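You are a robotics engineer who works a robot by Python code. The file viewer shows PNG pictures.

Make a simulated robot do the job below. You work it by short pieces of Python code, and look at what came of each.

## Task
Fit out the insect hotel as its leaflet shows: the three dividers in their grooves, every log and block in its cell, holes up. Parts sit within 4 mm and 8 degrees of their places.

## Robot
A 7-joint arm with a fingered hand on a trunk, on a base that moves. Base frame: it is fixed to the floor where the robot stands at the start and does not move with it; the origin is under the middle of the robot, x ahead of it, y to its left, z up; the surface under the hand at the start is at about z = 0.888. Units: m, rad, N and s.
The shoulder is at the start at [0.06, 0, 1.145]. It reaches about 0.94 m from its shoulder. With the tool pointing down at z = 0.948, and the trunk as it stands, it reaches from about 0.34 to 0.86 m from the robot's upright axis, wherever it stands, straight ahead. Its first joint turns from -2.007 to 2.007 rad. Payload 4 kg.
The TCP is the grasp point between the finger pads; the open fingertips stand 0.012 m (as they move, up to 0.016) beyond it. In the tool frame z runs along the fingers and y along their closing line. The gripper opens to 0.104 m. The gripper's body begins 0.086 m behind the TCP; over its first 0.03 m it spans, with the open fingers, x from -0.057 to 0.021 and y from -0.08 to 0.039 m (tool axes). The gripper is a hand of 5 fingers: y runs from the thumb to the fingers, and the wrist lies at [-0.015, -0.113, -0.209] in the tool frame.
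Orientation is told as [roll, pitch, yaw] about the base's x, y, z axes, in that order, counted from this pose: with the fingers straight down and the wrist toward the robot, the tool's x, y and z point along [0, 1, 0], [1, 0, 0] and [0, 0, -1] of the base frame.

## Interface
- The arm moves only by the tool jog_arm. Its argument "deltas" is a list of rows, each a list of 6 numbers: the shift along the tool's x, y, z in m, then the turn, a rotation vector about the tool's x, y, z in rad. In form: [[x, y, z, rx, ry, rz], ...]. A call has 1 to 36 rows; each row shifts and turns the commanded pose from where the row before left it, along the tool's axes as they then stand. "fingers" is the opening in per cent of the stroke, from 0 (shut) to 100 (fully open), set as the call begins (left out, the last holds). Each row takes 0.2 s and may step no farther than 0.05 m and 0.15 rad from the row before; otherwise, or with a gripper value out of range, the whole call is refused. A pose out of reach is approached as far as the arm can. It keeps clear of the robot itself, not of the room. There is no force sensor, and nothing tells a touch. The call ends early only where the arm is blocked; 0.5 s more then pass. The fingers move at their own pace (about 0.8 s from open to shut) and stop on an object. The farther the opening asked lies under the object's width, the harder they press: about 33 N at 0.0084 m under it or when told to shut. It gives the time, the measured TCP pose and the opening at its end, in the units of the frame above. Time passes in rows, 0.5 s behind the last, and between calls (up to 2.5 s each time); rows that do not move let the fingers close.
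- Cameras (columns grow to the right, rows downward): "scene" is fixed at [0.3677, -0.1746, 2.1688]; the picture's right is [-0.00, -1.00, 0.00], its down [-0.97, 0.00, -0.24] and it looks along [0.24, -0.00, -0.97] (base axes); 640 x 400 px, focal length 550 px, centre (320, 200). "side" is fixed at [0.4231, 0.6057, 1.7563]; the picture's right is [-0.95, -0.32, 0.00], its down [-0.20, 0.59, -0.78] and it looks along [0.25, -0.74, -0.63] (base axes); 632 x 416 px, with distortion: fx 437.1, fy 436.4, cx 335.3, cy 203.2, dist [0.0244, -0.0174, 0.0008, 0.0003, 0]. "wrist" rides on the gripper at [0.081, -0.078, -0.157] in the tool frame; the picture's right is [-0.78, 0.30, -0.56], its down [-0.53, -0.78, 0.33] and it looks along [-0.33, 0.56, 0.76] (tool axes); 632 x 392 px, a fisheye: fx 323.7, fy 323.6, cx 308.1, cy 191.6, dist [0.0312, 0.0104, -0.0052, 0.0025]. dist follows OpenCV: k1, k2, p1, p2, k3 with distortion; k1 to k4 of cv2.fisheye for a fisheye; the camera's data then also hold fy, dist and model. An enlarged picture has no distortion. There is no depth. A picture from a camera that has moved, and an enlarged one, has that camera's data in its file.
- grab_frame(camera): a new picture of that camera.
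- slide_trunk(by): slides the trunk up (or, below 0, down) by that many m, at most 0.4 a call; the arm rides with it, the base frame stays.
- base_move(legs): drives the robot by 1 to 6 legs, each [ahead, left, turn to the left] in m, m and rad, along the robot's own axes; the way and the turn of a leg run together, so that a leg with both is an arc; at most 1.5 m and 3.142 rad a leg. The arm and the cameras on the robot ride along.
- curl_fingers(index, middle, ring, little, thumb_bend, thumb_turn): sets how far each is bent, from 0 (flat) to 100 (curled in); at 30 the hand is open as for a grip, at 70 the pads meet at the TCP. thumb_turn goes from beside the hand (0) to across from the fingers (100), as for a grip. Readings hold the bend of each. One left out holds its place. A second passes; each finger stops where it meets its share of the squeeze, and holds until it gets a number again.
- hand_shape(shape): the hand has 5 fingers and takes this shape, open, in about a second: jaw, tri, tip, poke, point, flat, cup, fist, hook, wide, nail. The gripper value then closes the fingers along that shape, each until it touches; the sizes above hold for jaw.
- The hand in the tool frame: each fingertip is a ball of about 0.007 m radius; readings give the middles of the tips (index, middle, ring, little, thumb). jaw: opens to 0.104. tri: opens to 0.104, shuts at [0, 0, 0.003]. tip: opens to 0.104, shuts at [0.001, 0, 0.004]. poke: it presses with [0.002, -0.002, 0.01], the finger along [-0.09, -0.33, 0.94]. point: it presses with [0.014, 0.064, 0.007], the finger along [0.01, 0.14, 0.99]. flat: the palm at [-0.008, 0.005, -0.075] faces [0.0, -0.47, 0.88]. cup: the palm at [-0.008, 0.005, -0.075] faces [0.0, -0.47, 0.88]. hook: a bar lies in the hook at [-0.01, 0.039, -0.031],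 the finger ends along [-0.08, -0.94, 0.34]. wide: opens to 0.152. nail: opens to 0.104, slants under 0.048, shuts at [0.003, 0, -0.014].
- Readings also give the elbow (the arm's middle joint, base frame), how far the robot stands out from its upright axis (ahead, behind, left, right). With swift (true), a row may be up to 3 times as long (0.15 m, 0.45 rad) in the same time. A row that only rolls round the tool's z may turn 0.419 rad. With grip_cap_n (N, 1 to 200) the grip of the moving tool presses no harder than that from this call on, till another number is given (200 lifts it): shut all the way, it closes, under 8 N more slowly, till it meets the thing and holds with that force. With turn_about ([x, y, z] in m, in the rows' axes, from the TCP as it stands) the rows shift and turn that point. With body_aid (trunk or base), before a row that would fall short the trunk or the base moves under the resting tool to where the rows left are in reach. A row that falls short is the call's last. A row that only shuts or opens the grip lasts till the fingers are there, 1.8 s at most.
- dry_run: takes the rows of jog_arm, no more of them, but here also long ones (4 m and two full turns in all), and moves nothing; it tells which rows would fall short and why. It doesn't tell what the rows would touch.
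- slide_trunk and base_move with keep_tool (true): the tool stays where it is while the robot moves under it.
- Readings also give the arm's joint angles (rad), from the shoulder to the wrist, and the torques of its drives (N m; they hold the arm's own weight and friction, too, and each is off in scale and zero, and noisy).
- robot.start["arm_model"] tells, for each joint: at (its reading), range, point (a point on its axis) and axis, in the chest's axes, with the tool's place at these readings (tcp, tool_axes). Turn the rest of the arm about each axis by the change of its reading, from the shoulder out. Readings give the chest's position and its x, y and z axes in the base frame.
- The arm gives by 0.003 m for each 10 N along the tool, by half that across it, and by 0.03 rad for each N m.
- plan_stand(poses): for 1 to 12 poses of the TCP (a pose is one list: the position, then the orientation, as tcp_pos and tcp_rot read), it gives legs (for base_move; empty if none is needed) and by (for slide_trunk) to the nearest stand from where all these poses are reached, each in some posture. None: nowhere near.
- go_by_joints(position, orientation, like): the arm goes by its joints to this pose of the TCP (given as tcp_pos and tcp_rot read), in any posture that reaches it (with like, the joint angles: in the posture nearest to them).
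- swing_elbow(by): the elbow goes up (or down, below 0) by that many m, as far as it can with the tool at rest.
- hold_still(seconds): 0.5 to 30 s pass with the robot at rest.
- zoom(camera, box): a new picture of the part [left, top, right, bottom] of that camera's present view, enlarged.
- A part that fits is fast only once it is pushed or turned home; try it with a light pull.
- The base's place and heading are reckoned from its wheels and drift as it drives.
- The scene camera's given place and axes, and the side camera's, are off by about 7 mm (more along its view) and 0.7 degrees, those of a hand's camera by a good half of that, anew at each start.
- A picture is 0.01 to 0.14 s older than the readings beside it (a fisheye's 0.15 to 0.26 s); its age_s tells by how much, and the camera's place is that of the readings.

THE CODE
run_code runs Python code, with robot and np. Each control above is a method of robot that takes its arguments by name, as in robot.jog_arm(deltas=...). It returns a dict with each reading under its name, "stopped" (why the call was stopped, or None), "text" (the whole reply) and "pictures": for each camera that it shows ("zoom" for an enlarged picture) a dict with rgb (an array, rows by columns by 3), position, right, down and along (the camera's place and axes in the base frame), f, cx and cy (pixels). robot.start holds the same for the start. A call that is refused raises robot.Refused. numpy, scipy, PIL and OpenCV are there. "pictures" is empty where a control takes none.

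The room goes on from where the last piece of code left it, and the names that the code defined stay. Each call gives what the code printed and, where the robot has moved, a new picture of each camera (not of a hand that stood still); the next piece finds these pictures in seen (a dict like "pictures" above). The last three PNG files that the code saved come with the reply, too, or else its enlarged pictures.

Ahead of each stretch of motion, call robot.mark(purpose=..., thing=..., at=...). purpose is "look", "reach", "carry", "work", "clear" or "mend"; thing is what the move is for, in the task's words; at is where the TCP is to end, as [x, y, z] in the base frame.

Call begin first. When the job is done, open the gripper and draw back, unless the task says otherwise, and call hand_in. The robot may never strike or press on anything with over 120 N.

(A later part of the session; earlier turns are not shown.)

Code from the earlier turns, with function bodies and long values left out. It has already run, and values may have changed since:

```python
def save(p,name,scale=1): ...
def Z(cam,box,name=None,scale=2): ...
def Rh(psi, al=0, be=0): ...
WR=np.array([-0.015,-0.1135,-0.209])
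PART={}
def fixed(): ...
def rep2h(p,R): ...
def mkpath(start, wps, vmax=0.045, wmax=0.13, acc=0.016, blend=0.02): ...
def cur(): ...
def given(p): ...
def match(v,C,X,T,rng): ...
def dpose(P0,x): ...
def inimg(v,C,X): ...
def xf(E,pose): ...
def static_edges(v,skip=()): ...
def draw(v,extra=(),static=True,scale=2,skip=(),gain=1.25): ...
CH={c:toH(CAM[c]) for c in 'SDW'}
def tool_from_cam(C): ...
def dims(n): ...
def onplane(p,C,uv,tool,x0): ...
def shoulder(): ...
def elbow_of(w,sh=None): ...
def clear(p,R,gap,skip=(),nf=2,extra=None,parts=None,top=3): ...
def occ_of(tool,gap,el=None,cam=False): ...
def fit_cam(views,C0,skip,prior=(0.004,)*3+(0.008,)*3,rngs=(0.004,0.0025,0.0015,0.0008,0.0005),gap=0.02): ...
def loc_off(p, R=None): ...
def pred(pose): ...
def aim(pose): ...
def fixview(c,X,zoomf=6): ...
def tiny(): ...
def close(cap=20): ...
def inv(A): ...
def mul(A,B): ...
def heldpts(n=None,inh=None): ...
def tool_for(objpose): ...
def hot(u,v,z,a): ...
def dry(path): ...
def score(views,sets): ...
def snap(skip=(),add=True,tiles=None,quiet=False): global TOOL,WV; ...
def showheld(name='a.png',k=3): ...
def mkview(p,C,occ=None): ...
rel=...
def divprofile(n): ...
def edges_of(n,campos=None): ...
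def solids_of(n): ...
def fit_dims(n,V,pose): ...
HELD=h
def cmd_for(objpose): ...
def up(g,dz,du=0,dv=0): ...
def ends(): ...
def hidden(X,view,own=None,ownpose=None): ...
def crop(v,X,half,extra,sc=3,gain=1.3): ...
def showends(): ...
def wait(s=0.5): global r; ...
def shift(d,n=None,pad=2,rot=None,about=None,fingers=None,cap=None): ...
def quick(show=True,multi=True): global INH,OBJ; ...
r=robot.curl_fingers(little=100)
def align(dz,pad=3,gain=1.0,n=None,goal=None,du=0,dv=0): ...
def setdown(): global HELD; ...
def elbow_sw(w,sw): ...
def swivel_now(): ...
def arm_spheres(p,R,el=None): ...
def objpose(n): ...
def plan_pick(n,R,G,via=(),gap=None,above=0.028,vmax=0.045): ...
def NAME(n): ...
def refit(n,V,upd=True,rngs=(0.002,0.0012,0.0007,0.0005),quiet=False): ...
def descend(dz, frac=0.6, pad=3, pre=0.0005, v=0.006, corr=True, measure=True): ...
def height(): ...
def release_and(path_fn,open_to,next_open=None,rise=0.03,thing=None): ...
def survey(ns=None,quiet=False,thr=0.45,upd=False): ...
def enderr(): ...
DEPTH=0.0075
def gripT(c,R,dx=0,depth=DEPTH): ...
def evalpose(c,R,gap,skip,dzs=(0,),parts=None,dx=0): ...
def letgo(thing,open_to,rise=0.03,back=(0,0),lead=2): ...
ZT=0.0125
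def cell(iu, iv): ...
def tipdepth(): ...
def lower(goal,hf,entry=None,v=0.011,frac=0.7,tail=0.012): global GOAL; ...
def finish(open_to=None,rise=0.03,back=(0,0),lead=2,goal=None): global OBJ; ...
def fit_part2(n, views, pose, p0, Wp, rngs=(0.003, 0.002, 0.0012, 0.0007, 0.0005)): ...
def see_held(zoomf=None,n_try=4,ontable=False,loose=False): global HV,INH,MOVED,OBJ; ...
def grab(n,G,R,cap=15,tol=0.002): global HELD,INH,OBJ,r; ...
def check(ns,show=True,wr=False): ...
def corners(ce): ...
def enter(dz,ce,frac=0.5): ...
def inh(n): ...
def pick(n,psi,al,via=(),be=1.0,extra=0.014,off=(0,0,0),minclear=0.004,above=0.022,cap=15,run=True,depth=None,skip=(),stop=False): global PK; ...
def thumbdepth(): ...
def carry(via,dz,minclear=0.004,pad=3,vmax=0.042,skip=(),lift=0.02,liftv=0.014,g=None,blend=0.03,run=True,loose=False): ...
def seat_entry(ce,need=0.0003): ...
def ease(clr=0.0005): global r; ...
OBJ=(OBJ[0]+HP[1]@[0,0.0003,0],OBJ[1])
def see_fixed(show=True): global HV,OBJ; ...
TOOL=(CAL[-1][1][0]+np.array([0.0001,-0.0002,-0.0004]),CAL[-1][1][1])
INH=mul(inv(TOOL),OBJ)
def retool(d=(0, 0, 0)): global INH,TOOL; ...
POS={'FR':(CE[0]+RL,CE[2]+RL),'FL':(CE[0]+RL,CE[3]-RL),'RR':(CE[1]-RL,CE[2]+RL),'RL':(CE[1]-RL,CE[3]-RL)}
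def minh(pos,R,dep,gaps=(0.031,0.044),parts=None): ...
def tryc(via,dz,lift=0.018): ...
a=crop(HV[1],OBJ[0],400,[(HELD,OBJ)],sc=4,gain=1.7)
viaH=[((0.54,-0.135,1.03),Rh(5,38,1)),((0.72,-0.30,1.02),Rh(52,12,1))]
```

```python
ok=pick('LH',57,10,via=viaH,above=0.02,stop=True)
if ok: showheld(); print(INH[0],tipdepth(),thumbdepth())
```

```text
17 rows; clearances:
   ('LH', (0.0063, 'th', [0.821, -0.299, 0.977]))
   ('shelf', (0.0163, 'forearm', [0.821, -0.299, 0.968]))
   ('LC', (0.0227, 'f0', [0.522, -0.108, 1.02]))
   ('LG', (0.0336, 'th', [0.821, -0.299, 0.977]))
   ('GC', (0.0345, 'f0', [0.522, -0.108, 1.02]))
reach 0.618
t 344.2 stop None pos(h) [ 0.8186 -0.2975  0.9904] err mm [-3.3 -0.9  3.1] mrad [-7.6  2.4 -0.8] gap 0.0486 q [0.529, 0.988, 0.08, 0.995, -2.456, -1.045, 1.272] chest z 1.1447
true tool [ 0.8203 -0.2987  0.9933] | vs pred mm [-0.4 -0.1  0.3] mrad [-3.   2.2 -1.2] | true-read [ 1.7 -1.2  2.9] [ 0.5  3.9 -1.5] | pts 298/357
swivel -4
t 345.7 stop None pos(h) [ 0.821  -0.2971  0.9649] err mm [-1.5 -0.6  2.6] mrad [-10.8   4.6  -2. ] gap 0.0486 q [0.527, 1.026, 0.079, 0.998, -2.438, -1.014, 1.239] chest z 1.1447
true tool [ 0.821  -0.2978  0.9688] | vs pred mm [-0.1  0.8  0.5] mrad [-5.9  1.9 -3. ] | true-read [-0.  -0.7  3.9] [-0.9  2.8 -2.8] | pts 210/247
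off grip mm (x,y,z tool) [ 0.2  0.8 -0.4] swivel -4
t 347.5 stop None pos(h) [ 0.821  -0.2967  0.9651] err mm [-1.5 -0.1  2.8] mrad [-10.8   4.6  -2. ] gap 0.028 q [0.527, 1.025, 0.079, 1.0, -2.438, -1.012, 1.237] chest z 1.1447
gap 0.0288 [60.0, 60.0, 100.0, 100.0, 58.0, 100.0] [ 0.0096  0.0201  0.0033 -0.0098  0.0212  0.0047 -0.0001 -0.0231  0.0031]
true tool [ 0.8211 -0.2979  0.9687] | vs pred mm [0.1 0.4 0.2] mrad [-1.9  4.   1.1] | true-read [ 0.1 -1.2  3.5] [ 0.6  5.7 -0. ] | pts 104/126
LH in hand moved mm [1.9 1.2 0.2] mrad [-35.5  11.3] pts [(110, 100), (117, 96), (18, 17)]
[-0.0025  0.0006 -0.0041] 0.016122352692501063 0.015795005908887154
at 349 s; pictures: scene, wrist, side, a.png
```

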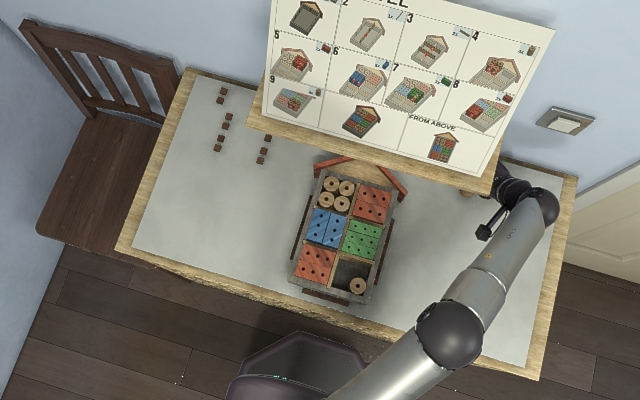

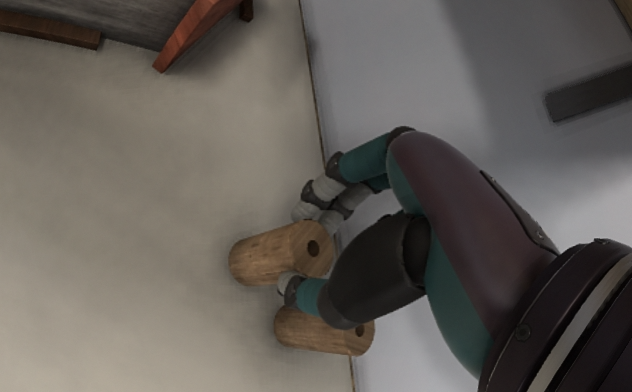

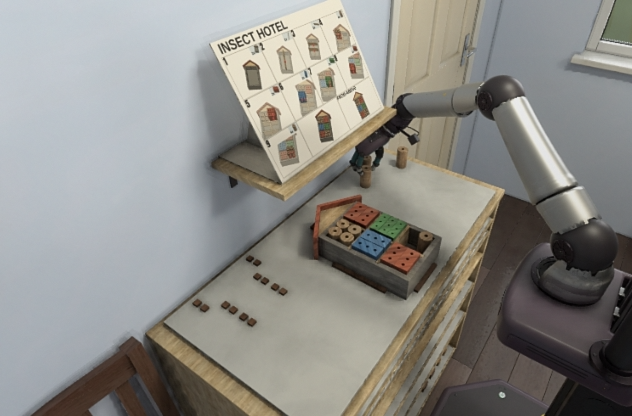

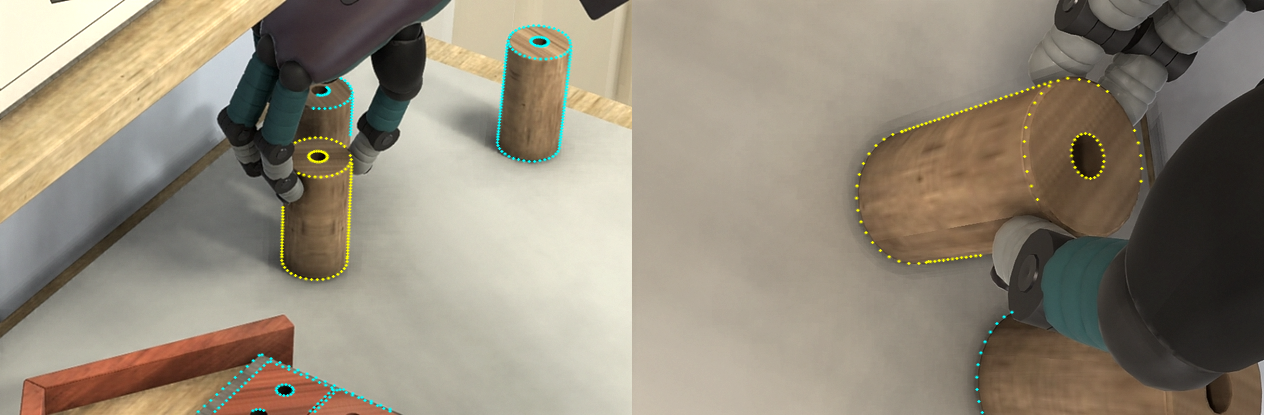

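```python
check(['LC']); SWS=(25,0,-35,-70); c=cur()
for psi in(0,15):
    GOAL=hot(-0.083,-0.0248,ZT,psi)
    via=[((0.74,-0.30,1.02),c[1]),((0.60,-0.17,1.066),Rh(psi+10,10,1)),((0.555,-0.095,1.066),None)]
    tryc(via,0.074,lift=0.015)
dep=0.008
print([(psi,minh(POS['FL'],Rh(psi,10,1),dep)) for psi in(-30,-15,0,15,30,45)])
```

```text
LC in hotel mm [-101.03  -60.02   12.24] yaw 0.01 pts [(96, 72), (133, 38)]
17 rows; clearances:
   ('LC', (0.0066, 'held', [0.54, -0.072, 1.055]))
   ('RB', (0.0132, 'held', [0.54, -0.072, 1.055]))
   ('RA', (0.0134, 'held', [0.54, -0.072, 1.055]))
   ('DL', (0.0177, 'held', [0.54, -0.072, 1.055]))
   ('GC', (0.0223, 'held', [0.583, -0.141, 1.072]))
reach 0.22739460337274153
every row is in reach

15 rows; clearances:
   ('LC', (0.007, 'held', [0.54, -0.072, 1.055]))
   ('RB', (0.0138, 'held', [0.54, -0.072, 1.055]))
   ('RA', (0.014, 'held', [0.54, -0.072, 1.055]))
   ('DL', (0.0178, 'held', [0.54, -0.072, 1.055]))
   ('GC', (0.0219, 'held', [0.582, -0.139, 1.072]))
reach 0.22352810820508892
every row is in reach

[(-30, (12, 'LC', 'f1')), (-15, (5, 'hF', 'th')), (0, (5, 'hF', 'th')), (15, (5, 'DL', 'f0')), (30, (16, 'RA', 'f0')), (45, (18, 'RB', 'f0'))]
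at 349 s; pictures: scene, wrist, side, b.png
```

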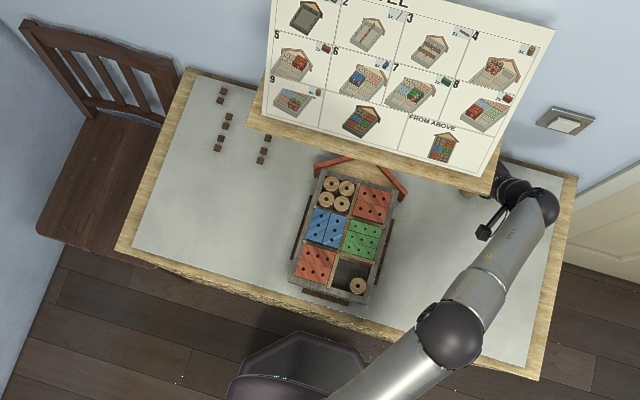

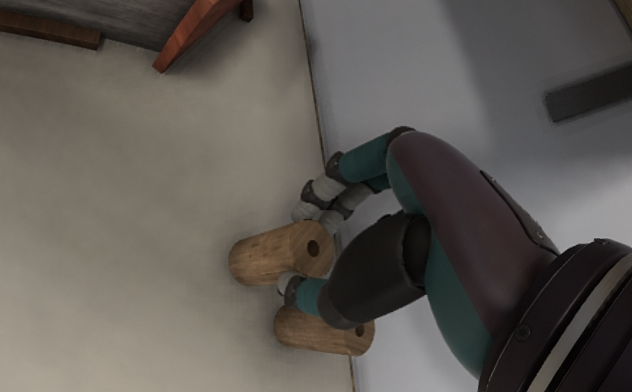

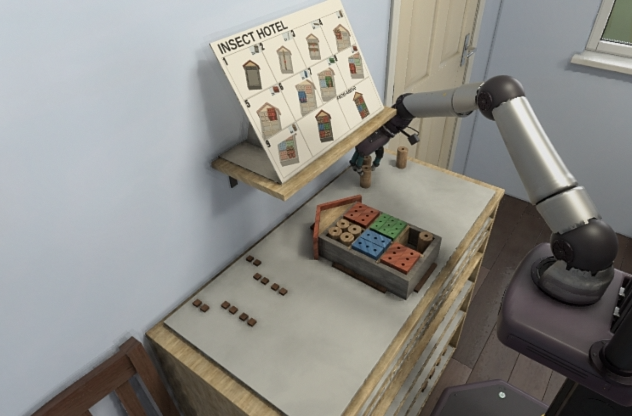

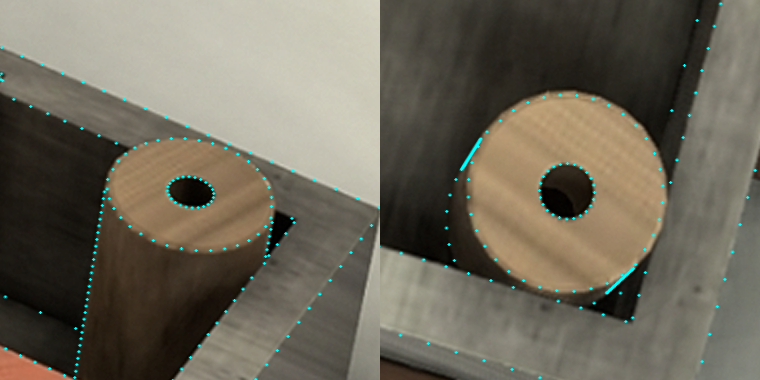

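```python
GOAL=hot(-0.083,-0.0248,ZT,0); c=cur()
via=[((0.74,-0.30,1.02),c[1]),((0.60,-0.17,1.066),Rh(10,10,1)),((0.555,-0.095,1.066),None)]
ok=carry(via,0.074,minclear=0.003,lift=0.015)
if ok: showheld(); print(tipdepth(),thumbdepth())
```

```text
17 rows; clearances:
   ('LC', (0.0066, 'held', [0.54, -0.072, 1.055]))
   ('RB', (0.0132, 'held', [0.54, -0.072, 1.055]))
   ('RA', (0.0134, 'held', [0.54, -0.072, 1.055]))
   ('DL', (0.0177, 'held', [0.54, -0.072, 1.055]))
   ('GC', (0.0223, 'held', [0.583, -0.141, 1.072]))
t 354.8 stop None pos(h) [ 0.539  -0.071   1.0521] err mm [-1.1  0.8  3.6] mrad [-6.2  0.3 -1.3] gap 0.0287 q [-1.557, 1.049, -1.909, 2.41, -1.595, -0.909, 1.958] chest z 1.1451
true tool [ 0.5387 -0.0705  1.0559] | vs pred mm [-1.3  1.1  0.9] mrad [1.3 1.3 0.4] | true-read [-0.3  0.5  3.8] [ 2.   5.6 -0.9] | pts 1456/1967
LH in hand moved mm [ 0.4 -0.1 -0.4] mrad [-24.  -16.5] pts [(108, 72), (115, 56)]
bottom centre - goal mm [ 0.17 -0.62 74.59] rot mrad [-22.6 -15.   -0.4] bottom z 0.9899
0.015928448662428263 0.015928448662428256
at 355 s; pictures: scene, wrist, side, a.png
```

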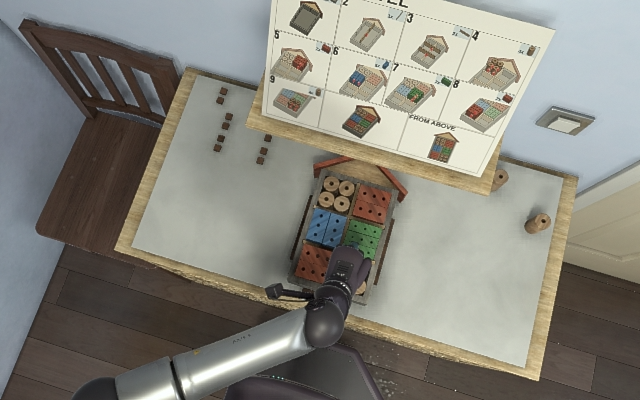

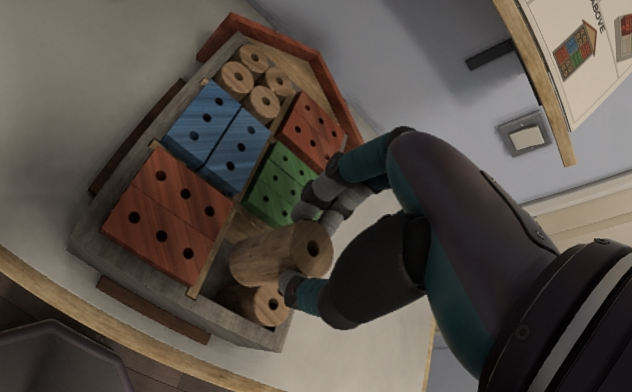

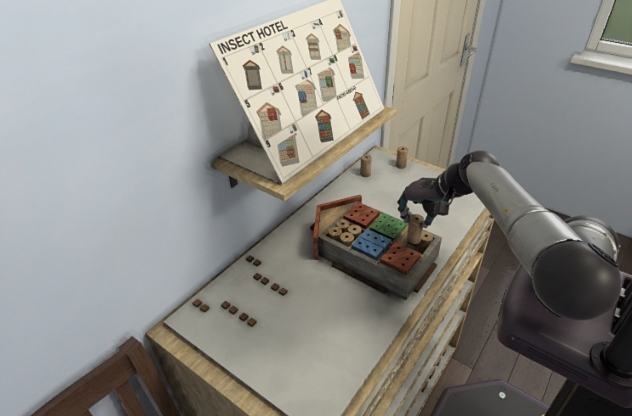

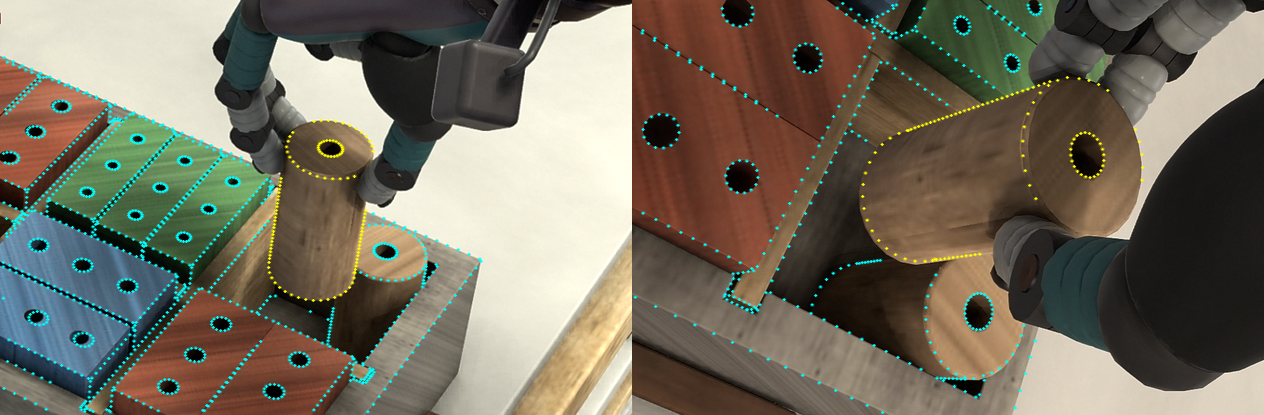

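```python
print(swivel_now(), rep2h(np.array(r['elbow']),np.eye(3))[0])
see_held(n_try=8); rel()
hov=cur(); fin=(hov[0]+[-0.018,0.003,-0.07],hov[1]); 
if dry(mkpath(hov,[(hov[0]+[0,0,-0.058],hov[1]),fin])):
    lower(hot(POS['FL'][0]-0.0003,POS['FL'][1]+0.0002,ZT,0),thumbdepth()-0.0124+0.0012,entry=GOAL,frac=0.7); print(height(),thumbdepth()); showheld()
```

```text
66 [0.2033 0.2112 1.3191]
LH in hand moved mm [ 0.2 -0.2 -0.3] mrad [-0.1  0.1] pts [(107, 71), (114, 60)]
bottom centre - goal mm [ 0.39 -0.86 74.3 ] rot mrad [-22.8 -14.9  -0.4] bottom z 0.9897
every row is in reach

t 357.7 stop None pos(h) [ 0.5219 -0.0691  0.9831] err mm [0.  0.1 4.4] mrad [-10.2   2.9   0.2] gap 0.0284 q [-1.499, 1.091, -1.648, 2.522, -1.253, -0.838, 1.756] chest z 1.1452
true tool [ 0.5223 -0.0684  0.9861] | vs pred mm [ 0.5  0.9 -0.2] mrad [-4.9  2.2  1.5] | true-read [0.3 0.7 3. ] [ 1.   5.4 -2.1] | pts 1036/1330
LH in hand moved mm [-0.2 -0.   0.2] mrad [19.1 14.2] pts [(55, 47), (54, 31)]
bottom centre - goal mm [0.39 0.42 4.63] rot mrad [ 7.4 12.1  0.2] bottom z 0.92
0.00462064755627324 0.015501828337556416
at 358 s; pictures: scene, wrist, side, a.png
```

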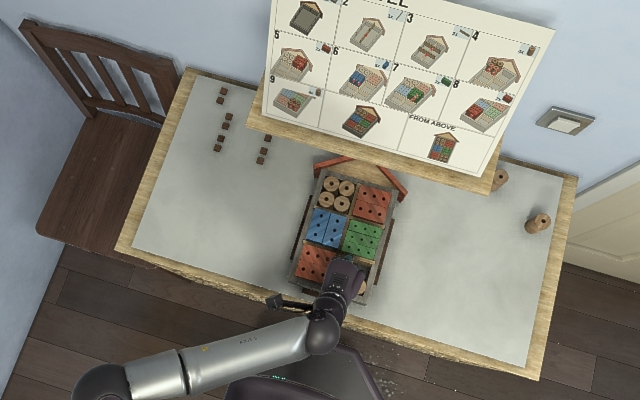

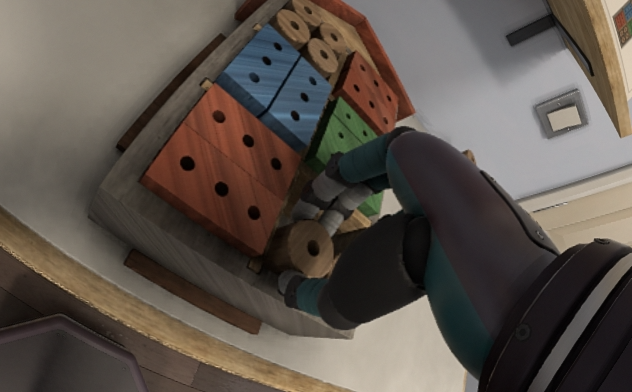

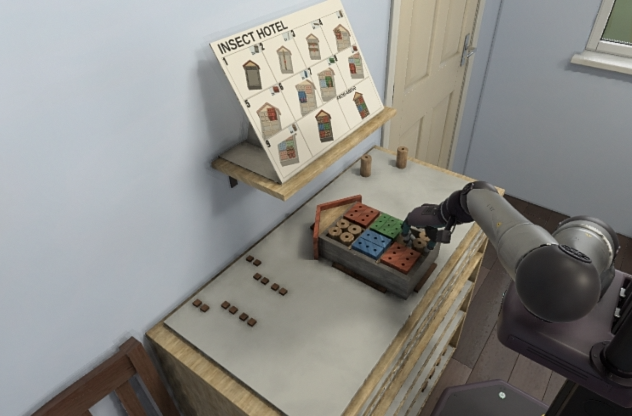

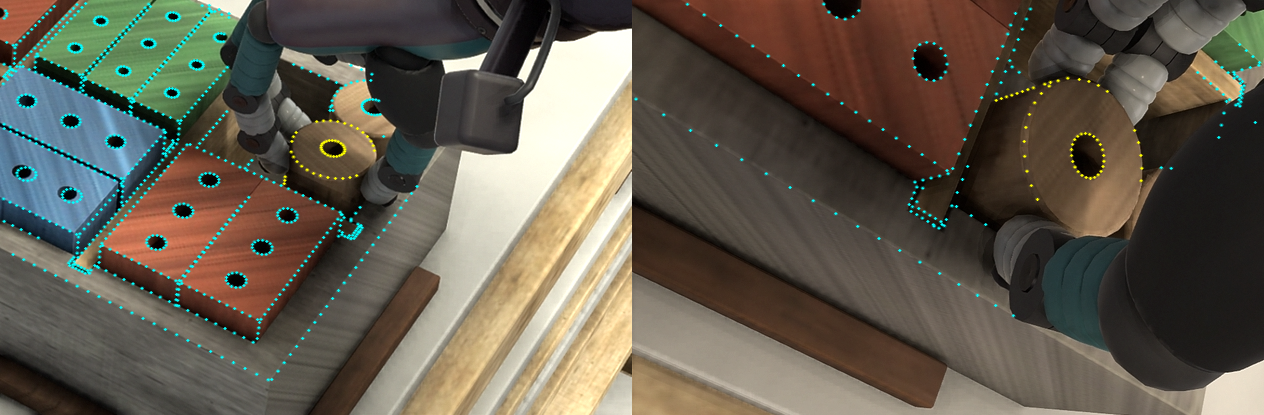

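```python
shift([-0.0007,0,-0.0004],n=1,pad=0)
finish(open_to=(0.0357+0.009)/0.00104,rise=0.034,goal=hot(*POS['FL'],ZT,0))
check(['LH','LC'])
print(survey(['LG','LF'],upd=True))
# wall switch position from the scene picture
print(CH['S'])
Z('scene',[470,80,630,180],'a.png',1)
```

```text
t 358.1 stop None pos(h) [ 0.5218 -0.069   0.9831] err mm [0.6 0.1 4.8] mrad [-6.2  2.9  0.4] gap 0.0284 q [-1.499, 1.089, -1.648, 2.522, -1.253, -0.84, 1.756] chest z 1.1452
t 360.4 stop None pos(h) [ 0.5195 -0.0683  1.0166] err mm [-1.7  0.9  4.3] mrad [-8.2  1.9 -0.7] gap 0.0456 q [-1.562, 1.047, -1.801, 2.494, -1.456, -0.855, 1.864] chest z 1.145
LH in hotel mm [-101.25  -22.21   12.7 ] yaw 0.01 pts [(76, 52)]
LC in hotel mm [-100.92  -60.55   11.8 ] yaw 0.01 pts [(49, 38), (44, 10)]
LG moved mm [-0.  0. -0.] yaw 0.0 pts 176/232 
LF moved mm [ 0. -0. -0.] yaw -0.0 pts 204/288 
[]
(array([ 0.4001, -0.0573,  2.1774]), array([[ 0.2898, -0.9295,  0.2283],
       [-0.9571, -0.282 ,  0.0665],
       [ 0.0026, -0.2378, -0.9713]]))
at 360 s; pictures: scene, wrist, side, b.png, a.png
```

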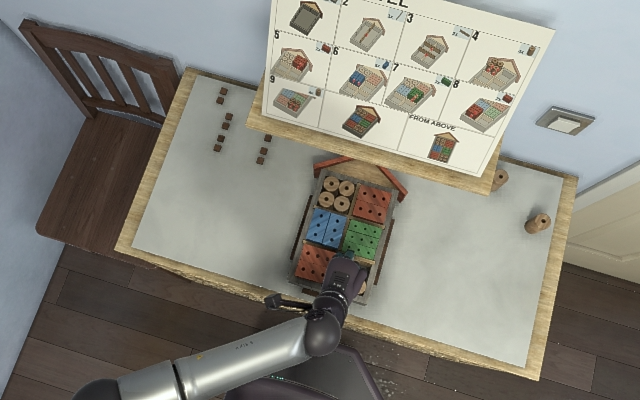

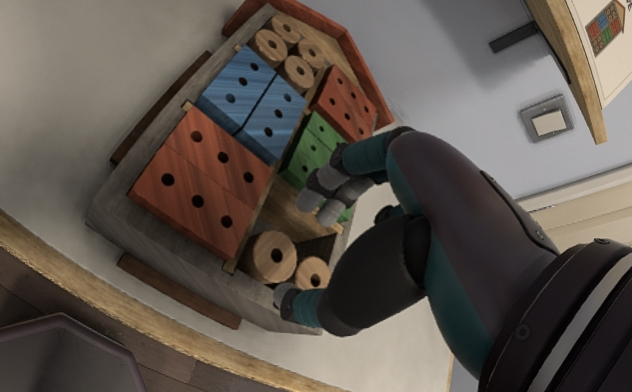

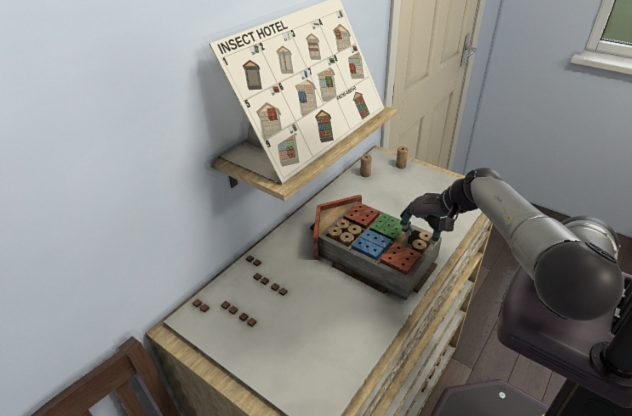

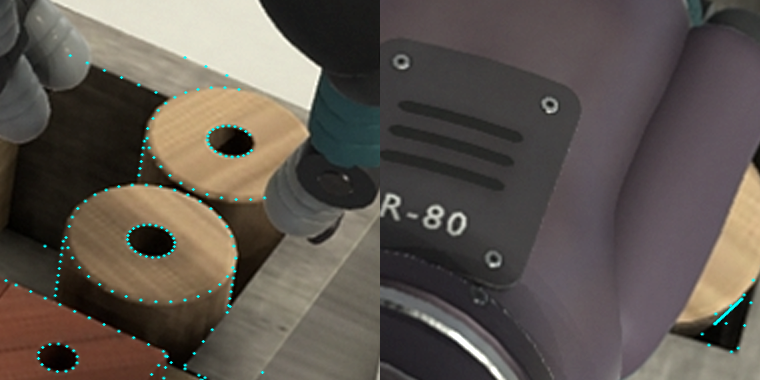

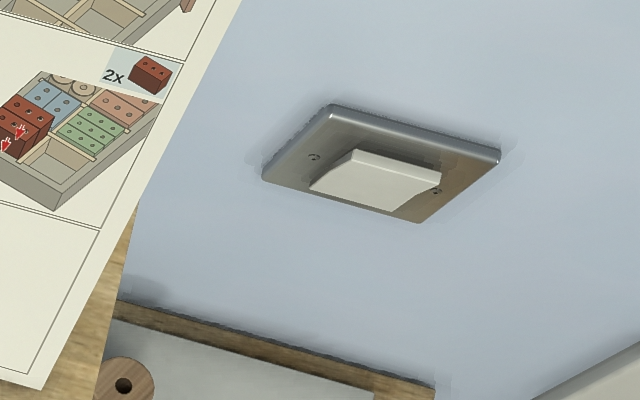

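```python
C=CH['S']
for px in[(330,103),(500,152),(262,178),(420,222)]:
    x,y=470+px[0]/4,80+px[1]/4; d=C[1]@np.array([(x-320)/549.5,(y-200)/549.5,1]); print(C[0]+d*(0.943-C[0][0])/d[0])
n='LG'
for SWS in[(0,),(40,),(80,)]:
  print(SWS)
  for al in(0,5,10,15):
    s=''
    for psi in(30,37,45,52,60):
        R=Rh(psi,al,1); dep=max(DEPTH+0.0005,0.006+0.0085*abs(np.sin(np.radians(al)))); G=gripT(PART[n]['c'],R,0,dep)
        cl=min(clear(G+[0,0,dz],R,0.05,skip=[n],top=1)[0] for dz in(0,0.03))
        s+=' %3d:%4d %-5s %.3f|'%(psi,cl[0]*1000,cl[1][:2]+cl[2][:3],np.linalg.norm(G+R@WR-shoulder()))
    print(al,s)
tiny()
```

```text
[ 0.943  -0.3658  1.1888]
[ 0.943  -0.45    1.1866]
[ 0.943  -0.3694  1.0937]
[ 0.943  -0.4536  1.0935]
(0,)
0   30:  19 shcam 0.658|  37:  30 wacur 0.672|  45:  27 wapal 0.688|  52:  26 wapal 0.703|  60:  25 wapal 0.719|
5   30:  14 shcam 0.642|  37:  27 shcam 0.655|  45:  33 wapal 0.670|  52:  32 wapal 0.684|  60:  32 wapal 0.701|
10   30:  17 shcam 0.627|  37:  27 shcam 0.638|  45:  39 wacur 0.653|  52:  39 wapal 0.666|  60:  39 wacur 0.682|
15   30:  26 shcam 0.611|  37:  33 shcam 0.621|  45:  42 waf1  0.635|  52:  43 wacur 0.648|  60:  43 wacur 0.664|
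(40,)
0   30:  19 shcam 0.658|  37:  30 wacur 0.672|  45:  27 wapal 0.688|  52:  26 wapal 0.703|  60:  25 wapal 0.719|
5   30:  14 shcam 0.642|  37:  27 shcam 0.655|  45:  33 wapal 0.670|  52:  32 wapal 0.684|  60:  32 wapal 0.701|
10   30:  17 shcam 0.627|  37:  27 shcam 0.638|  45:  37 shfor 0.653|  52:  39 wapal 0.666|  60:  39 wacur 0.682|
15   30:  20 shfor 0.611|  37:  26 shfor 0.621|  45:  34 shfor 0.635|  52:  39 shfor 0.648|  60:  43 wacur 0.664|
(80,)
0   30:  19 shcam 0.658|  37:  30 wacur 0.672|  45:  27 wapal 0.688|  52:  26 wapal 0.703|  60:  25 wapal 0.719|
5   30:  14 shcam 0.642|  37:  22 shfor 0.655|  45:  32 shfor 0.670|  52:  32 wapal 0.684|  60:  32 wapal 0.701|
10   30:  10 shfor 0.627|  37:  17 shfor 0.638|  45:  23 shfor 0.653|  52:  31 shfor 0.666|  60:  39 wacur 0.682|
15   30:   7 shfor 0.611|  37:  12 shfor 0.621|  45:  20 shfor 0.635|  52:  24 shfor 0.648|  60:  33 shfor 0.664|
at 360 s; pictures: a.png
```

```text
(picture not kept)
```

```python
_fixed0=fixed
def fixed():
    d=dict(_fixed0()); d['switch']=(np.array([0.935,-0.41,1.14]),np.array([0.015,0.046,0.05]),0); return d
SWS=(80,40,0,-35); c=cur()
viaG=[((0.54,-0.10,1.03),Rh(5,10,1)),((0.74,-0.345,1.02),Rh(48,11,1))]
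pick('LG',50,11,via=viaG,above=0.02,run=False,stop=False); dry(PK[4]); tiny()
print(clear(PK[1],PK[2],0.05,skip=['LG'],top=5))
```

```text
16 rows; clearances:
   ('LG', (0.0063, 'th', [0.856, -0.353, 0.971]))
   ('switch', (0.0216, 'palm', [0.854, -0.353, 0.987]))
   ('LH', (0.0223, 'th', [0.523, -0.071, 1.016]))
   ('shelf', (0.0259, 'forearm', [0.855, -0.353, 0.979]))
   ('RA', (0.0261, 'f0', [0.523, -0.071, 1.016]))
reach 0.659
NOT RUN
every row is in reach

[(0.0268, 'shelf', 'forearm'), (0.0282, 'switch', 'palm'), (0.04, 'wall', 'palm'), (0.0534, 'table', 'f0'), (0.0642, 'leaflet', 'forearm')]
at 360 s; pictures: scene, wrist, side, a.png
```

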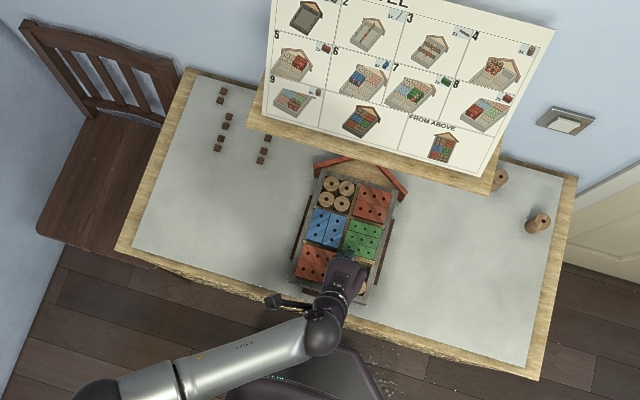

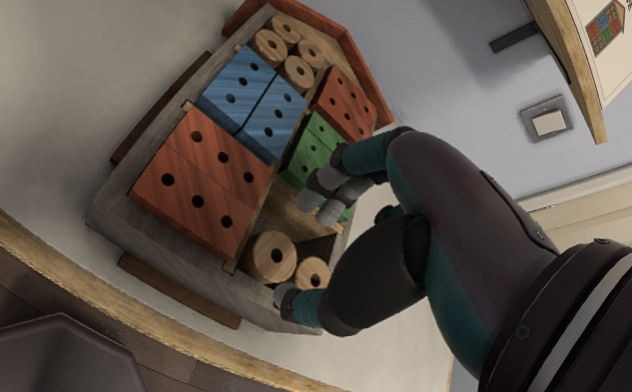

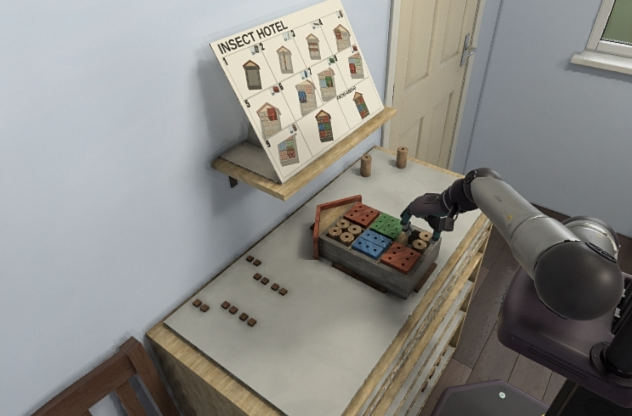

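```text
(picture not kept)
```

```python
ok=pick('LG',50,11,via=viaG,above=0.02)
if ok: showheld(); print(INH[0],tipdepth(),thumbdepth()); check(['LH','LC'])
```

```text
16 rows; clearances:
   ('LG', (0.0063, 'th', [0.856, -0.353, 0.97]))
   ('switch', (0.0216, 'palm', [0.854, -0.353, 0.987]))
   ('LH', (0.0223, 'th', [0.523, -0.071, 1.016]))
   ('shelf', (0.026, 'forearm', [0.855, -0.353, 0.983]))
   ('RA', (0.0261, 'f0', [0.523, -0.071, 1.016]))
reach 0.659
t 364.8 stop None pos(h) [ 0.8587 -0.3528  0.9665] err mm [ 0.9 -1.   4.3] mrad [-4.7  6.2 -7.5] gap 0.0489 q [0.23, 1.34, -1.035, 0.702, -1.431, -1.389, 1.258] chest z 1.1442
true tool [ 0.8594 -0.3538  0.9677] | vs pred mm [ 3.3 -0.8 -0.7] mrad [ 4.5 10.6 -8.6] | true-read [ 0.7 -1.   1.2] [-0.5 10.8 -3.8] | pts 144/157
off grip mm (x,y,z tool) [-2.9  1.5  1.3] swivel 58
t 365.6 stop None pos(h) [ 0.853  -0.3525  0.9662] err mm [-1.5 -1.6  3.3] mrad [-4.7  6.2 -7.5] gap 0.0489 q [0.216, 1.33, -1.037, 0.737, -1.431, -1.393, 1.241] chest z 1.1442
t 367.0 stop None pos(h) [ 0.853  -0.3524  0.9663] err mm [-1.5 -1.5  3.4] mrad [-4.7  6.2 -7.5] gap 0.03 q [0.216, 1.33, -1.037, 0.737, -1.431, -1.393, 1.241] chest z 1.1441
gap 0.029 [62.0, 60.0, 98.0, 100.0, 57.0, 100.0] [ 0.0079  0.0182  0.0026 -0.0092  0.0217  0.0045 -0.0004 -0.0244  0.0028]
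true tool [ 0.8552 -0.3545  0.9643] | vs pred mm [ 0.5 -1.9 -4.4] mrad [ 1.4  2.5 -2.4] | true-read [ 2.2 -2.  -1.9] [-0.9  8.5 -2.4] | pts 12/13
LG in hand moved mm [ 0.3 -1.3  0. ] mrad [22.  -7.5] pts [(109, 21), (116, 94), (30, 18)]
[-0.003   0.0005 -0.0082] 0.019699557097708986 0.01969955709770898
LH in hotel mm [-101.07  -22.62   12.28] yaw 0.01 pts [(76, 52), (103, 43)]
LC in hotel mm [-101.07  -59.99   12.36] yaw 0.01 pts [(73, 46), (133, 44)]
at 368 s; pictures: scene, wrist, side, a.png, b.png
```

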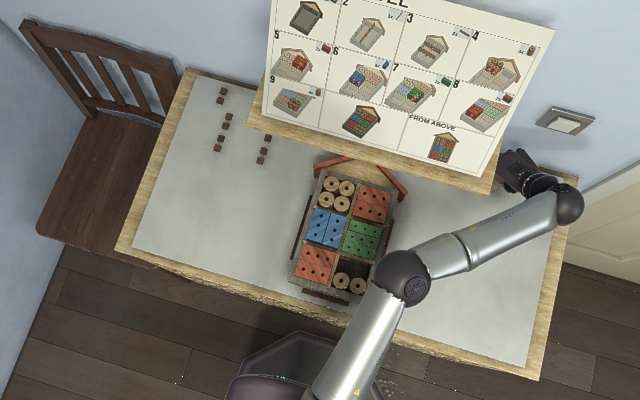

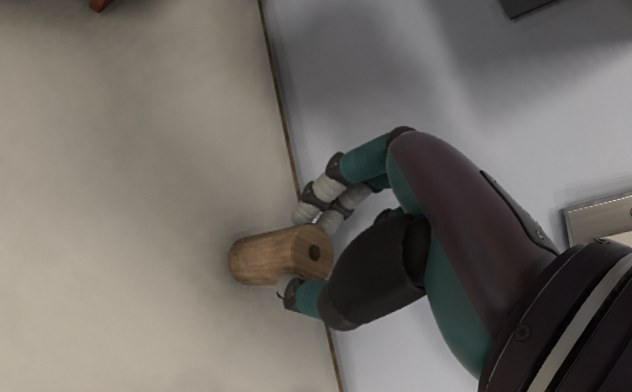

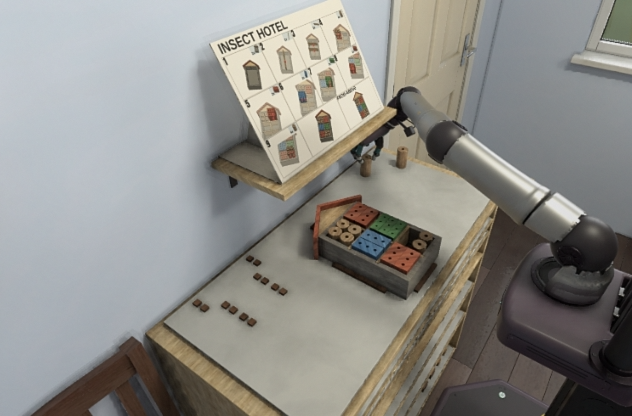

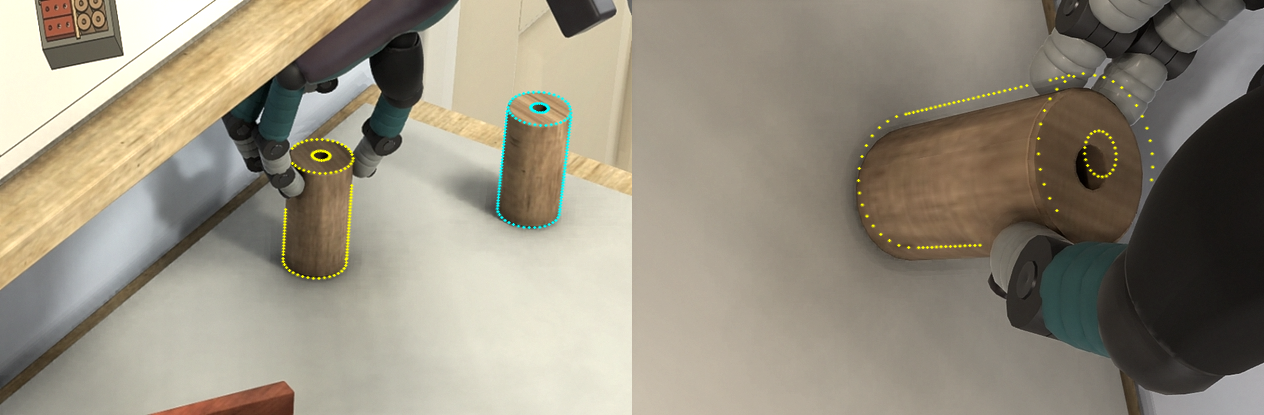

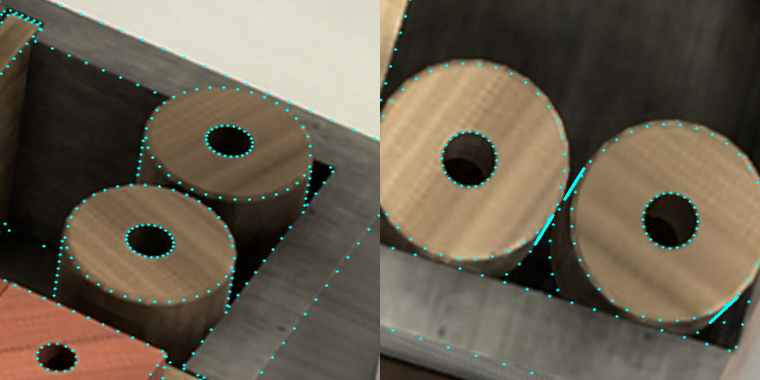

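```python
retool(); see_held(ontable=True,n_try=8); print(INH[0]); showheld()
c=cur(); SWS=(80,40,0,-35)
print([(k,[(psi,minh(POS[k],Rh(psi,11,1),0.008)) for psi in(-30,-15,0,15,30)]) for k in('RR','RL')])
GOAL=hot(POS['RR'][0]-0.002,POS['RR'][1]+0.012,ZT,0)
via=[((0.76,-0.345,1.02),c[1]),((0.62,-0.19,1.066),Rh(10,11,1)),((0.572,-0.115,1.066),None)]
tryc(via,0.074,lift=0.015)
```

```text
LG in hand moved mm [ 0.6 -1.4 -0.5] mrad [-13.4 -12.7] pts [(108, 50), (114, 57), (27, 8)]
[-0.0054  0.     -0.0042] 0.0161084265430379 0.016108426543037895
LG in hand moved mm [ 0.2 -0.2 -0.5] mrad [3.9 4. ] pts [(107, 55), (115, 81), (27, 8)]
[-0.0055  0.     -0.0037]
[('RR', [(-30, (18, 'GC', 'f0')), (-15, (18, 'GC', 'f0')), (0, (18, 'GC', 'f0')), (15, (18, 'GC', 'f0')), (30, (17, 'LC', 'th'))]), ('RL', [(-30, (17, 'GC', 'f0')), (-15, (17, 'GC', 'f0')), (0, (17, 'GC', 'f0')), (15, (17, 'GC', 'f0')), (30, (17, 'LH', 'th'))])]
16 rows; clearances:
   ('LC', (0.0057, 'held', [0.558, -0.092, 1.055]))
   ('LH', (0.0097, 'held', [0.558, -0.092, 1.055]))
   ('GC', (0.0115, 'held', [0.56, -0.095, 1.057]))
   ('D2', (0.0174, 'held', [0.558, -0.092, 1.055]))
   ('switch', (0.0246, 'palm', [0.854, -0.353, 0.977]))
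reach 0.2510566825427884
every row is in reach
at 368 s; pictures: scene, wrist, side, a.png
```

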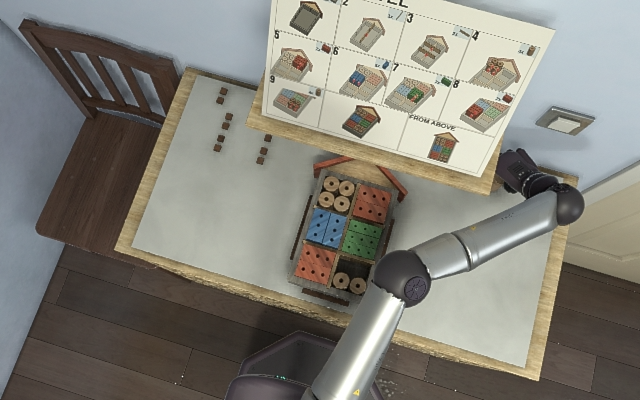

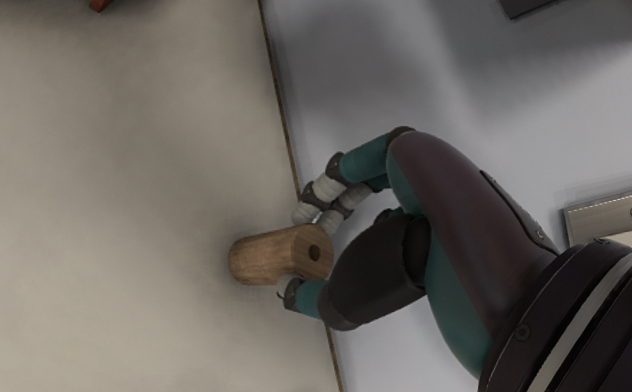

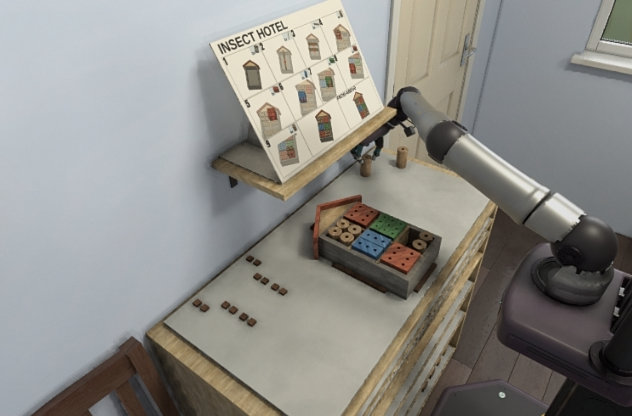

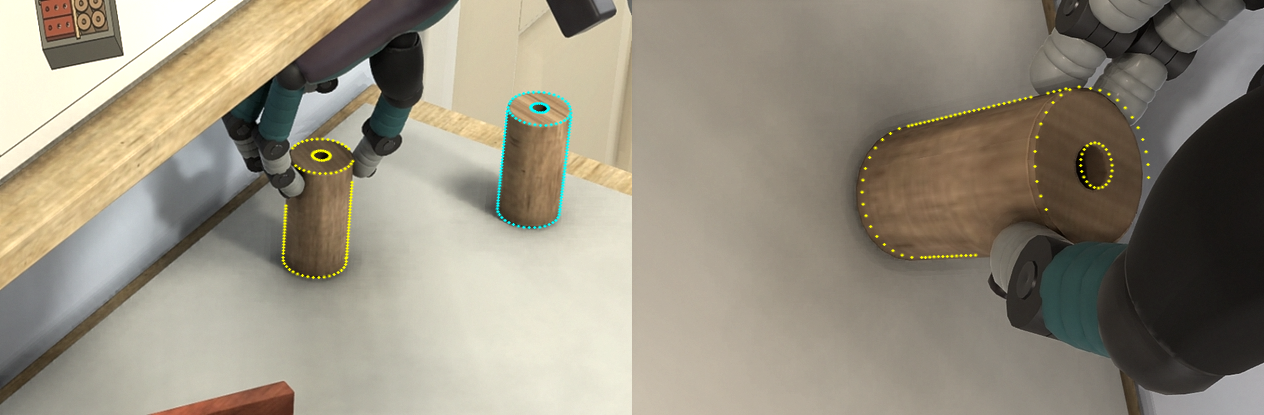

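```python
def wrist_only(p_guess):
    global INH
    p0=mul(TOOL,(np.array(p_guess),INH[1])); X=p0[0]; ray=(X-WV[0]['C'][0])/np.linalg.norm(X-WV[0]['C'][0]); Pr=np.outer(ray,ray)
    Wp=np.zeros((6,6)); Wp[:3,:3]=(np.eye(3)-Pr)/0.002+Pr/0.00015; Wp[3:,3:]=np.diag([1/0.03,1/0.03,1/0.001])
    best=None; rs=np.random.RandomState(2)
    for k in range(6):
        p=p0 if k==0 else dpose(p0,np.r_[(np.eye(3)-Pr)@rs.randn(3)*0.0007,rs.randn(2)*0.015,0])
        ps,pen,info=fit_part2(HELD,WV,p,p0,Wp); s=sum(i[1] for i in info)
        if best is None or s>best[0]: best=(s,ps,info)
    INH=mul(inv(TOOL),best[1]); print(INH[0],best[2],'tilt',best[1][1][:2,2])
wrist_only([-0.0044,-0.0003,-0.0033])
ok=carry(via,0.074,minclear=0.003,lift=0.015)
if ok: showheld(); print(INH[0],tipdepth(),thumbdepth(),r['fingertips'])
```

```text
[-0.0046 -0.0008 -0.0033] [(0, 0, 0), (0, 0, 0), (0, 0, 0), (111, 104, 0.084), (0, 0, 0)] tilt [ 0.0051 -0.0109]
16 rows; clearances:
   ('LC', (0.0057, 'held', [0.559, -0.093, 1.055]))
   ('LH', (0.0097, 'held', [0.559, -0.093, 1.055]))
   ('GC', (0.0115, 'held', [0.56, -0.094, 1.056]))
   ('D2', (0.0174, 'held', [0.559, -0.093, 1.055]))
   ('switch', (0.0247, 'palm', [0.854, -0.353, 0.977]))
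t 372.6 stop None pos(h) [ 0.5576 -0.0949  1.0512] err mm [-1.5 -1.5  2.4] mrad [-2.2  5.3  0.5] gap 0.0286 q [-1.428, 1.045, -1.857, 2.339, -1.607, -0.923, 1.911] chest z 1.145
true tool [ 0.5586 -0.0931  1.0558] | vs pred mm [-0.1 -0.1  0.5] mrad [2.3 5.5 0.4] | true-read [1.  1.8 4.6] [-0.9  5.2 -2.7] | pts 1618/2243
LG in hand moved mm [ 0.  -0.2  0.1] mrad [-0.9 -6.9] pts [(108, 93), (115, 80)]
bottom centre - goal mm [ 0.04 -0.28 74.73] rot mrad [ 1.5 -1.2  0.4] bottom z 0.99
[-0.0048 -0.0008 -0.0034] 0.015315323331233754 0.015315323331233748 [[0.0079, 0.0182, 0.0026], [-0.0092, 0.0217, 0.0045], [-0.0246, -0.0072, -0.0588], [-0.0346, -0.009, -0.0671], [0.0005, -0.0247, 0.003]]
at 373 s; pictures: scene, wrist, side, a.png
```

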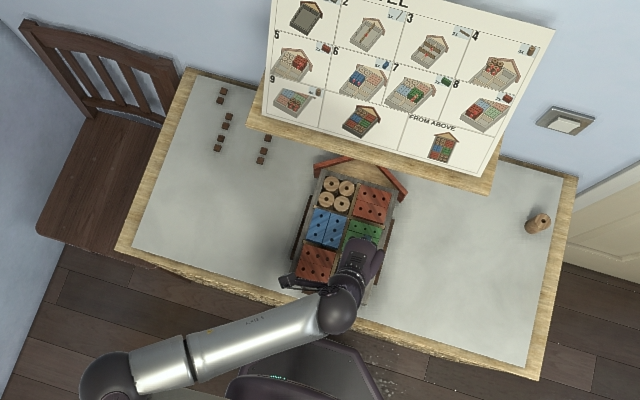

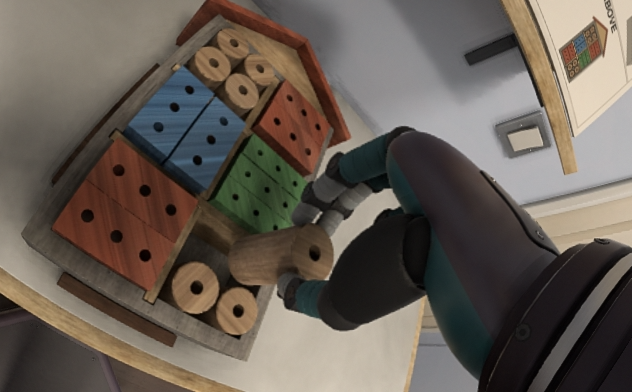

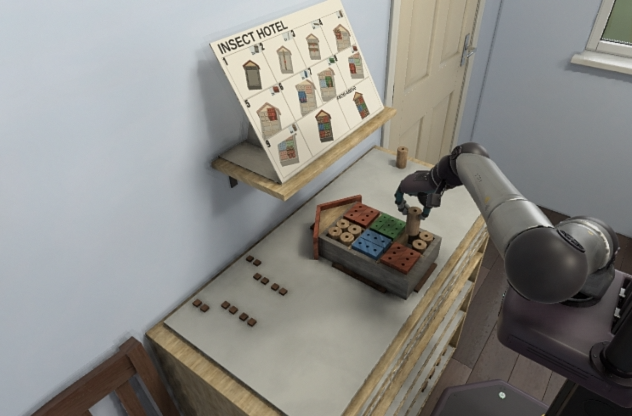

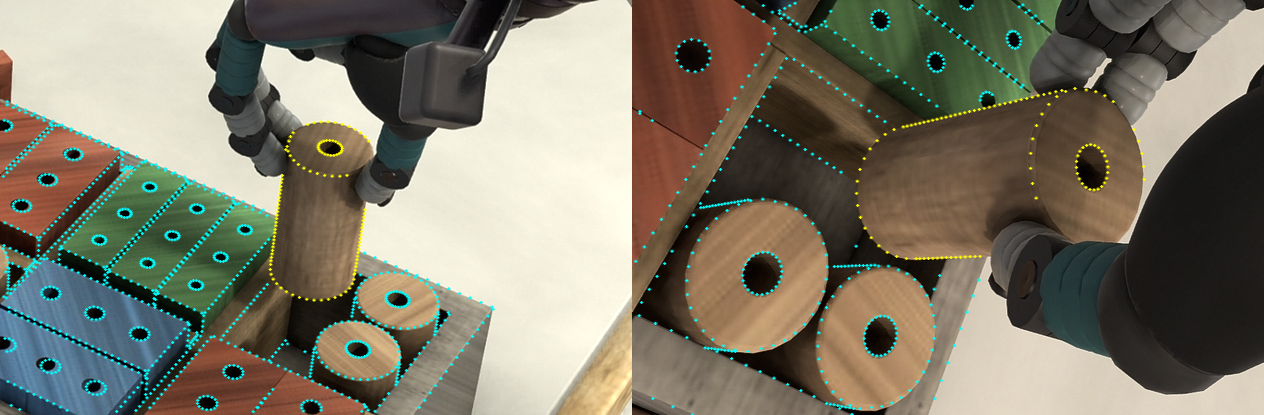

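```python
ent=hot(-0.0657,-0.0465,ZT,0)
lower(hot(POS['RR'][0]+0.0001,POS['RR'][1]-0.0005,ZT,0),tipdepth()+0.0012,entry=ent,frac=0.0,v=0.010,tail=0.012); print(height(),tipdepth()); showheld()
```

```text
t 375.3 stop None pos(h) [ 0.5604 -0.105   0.9939] err mm [-0.7  0.5  3.3] mrad [-2.2  5.3  0.5] gap 0.0286 q [-1.306, 1.096, -1.641, 2.393, -1.321, -0.878, 1.712] chest z 1.1451
true tool [ 0.5607 -0.1048  0.9978] | vs pred mm [-0.5  0.7  0.2] mrad [1.4 4.8 1.9] | true-read [0.3 0.2 3.9] [-0.9  6.3 -2.1] | pts 1393/1856
LG in hand moved mm [-0.  -0.1 -0.1] mrad [36.5  8.8] pts [(81, 56), (77, 50)]
bottom centre - goal mm [-0.7   2.84 16.66] rot mrad [38.1  8.6  1.2] bottom z 0.9319
0.016604813518344985 0.015146652462543542
at 375 s; pictures: scene, wrist, side, a.png
```

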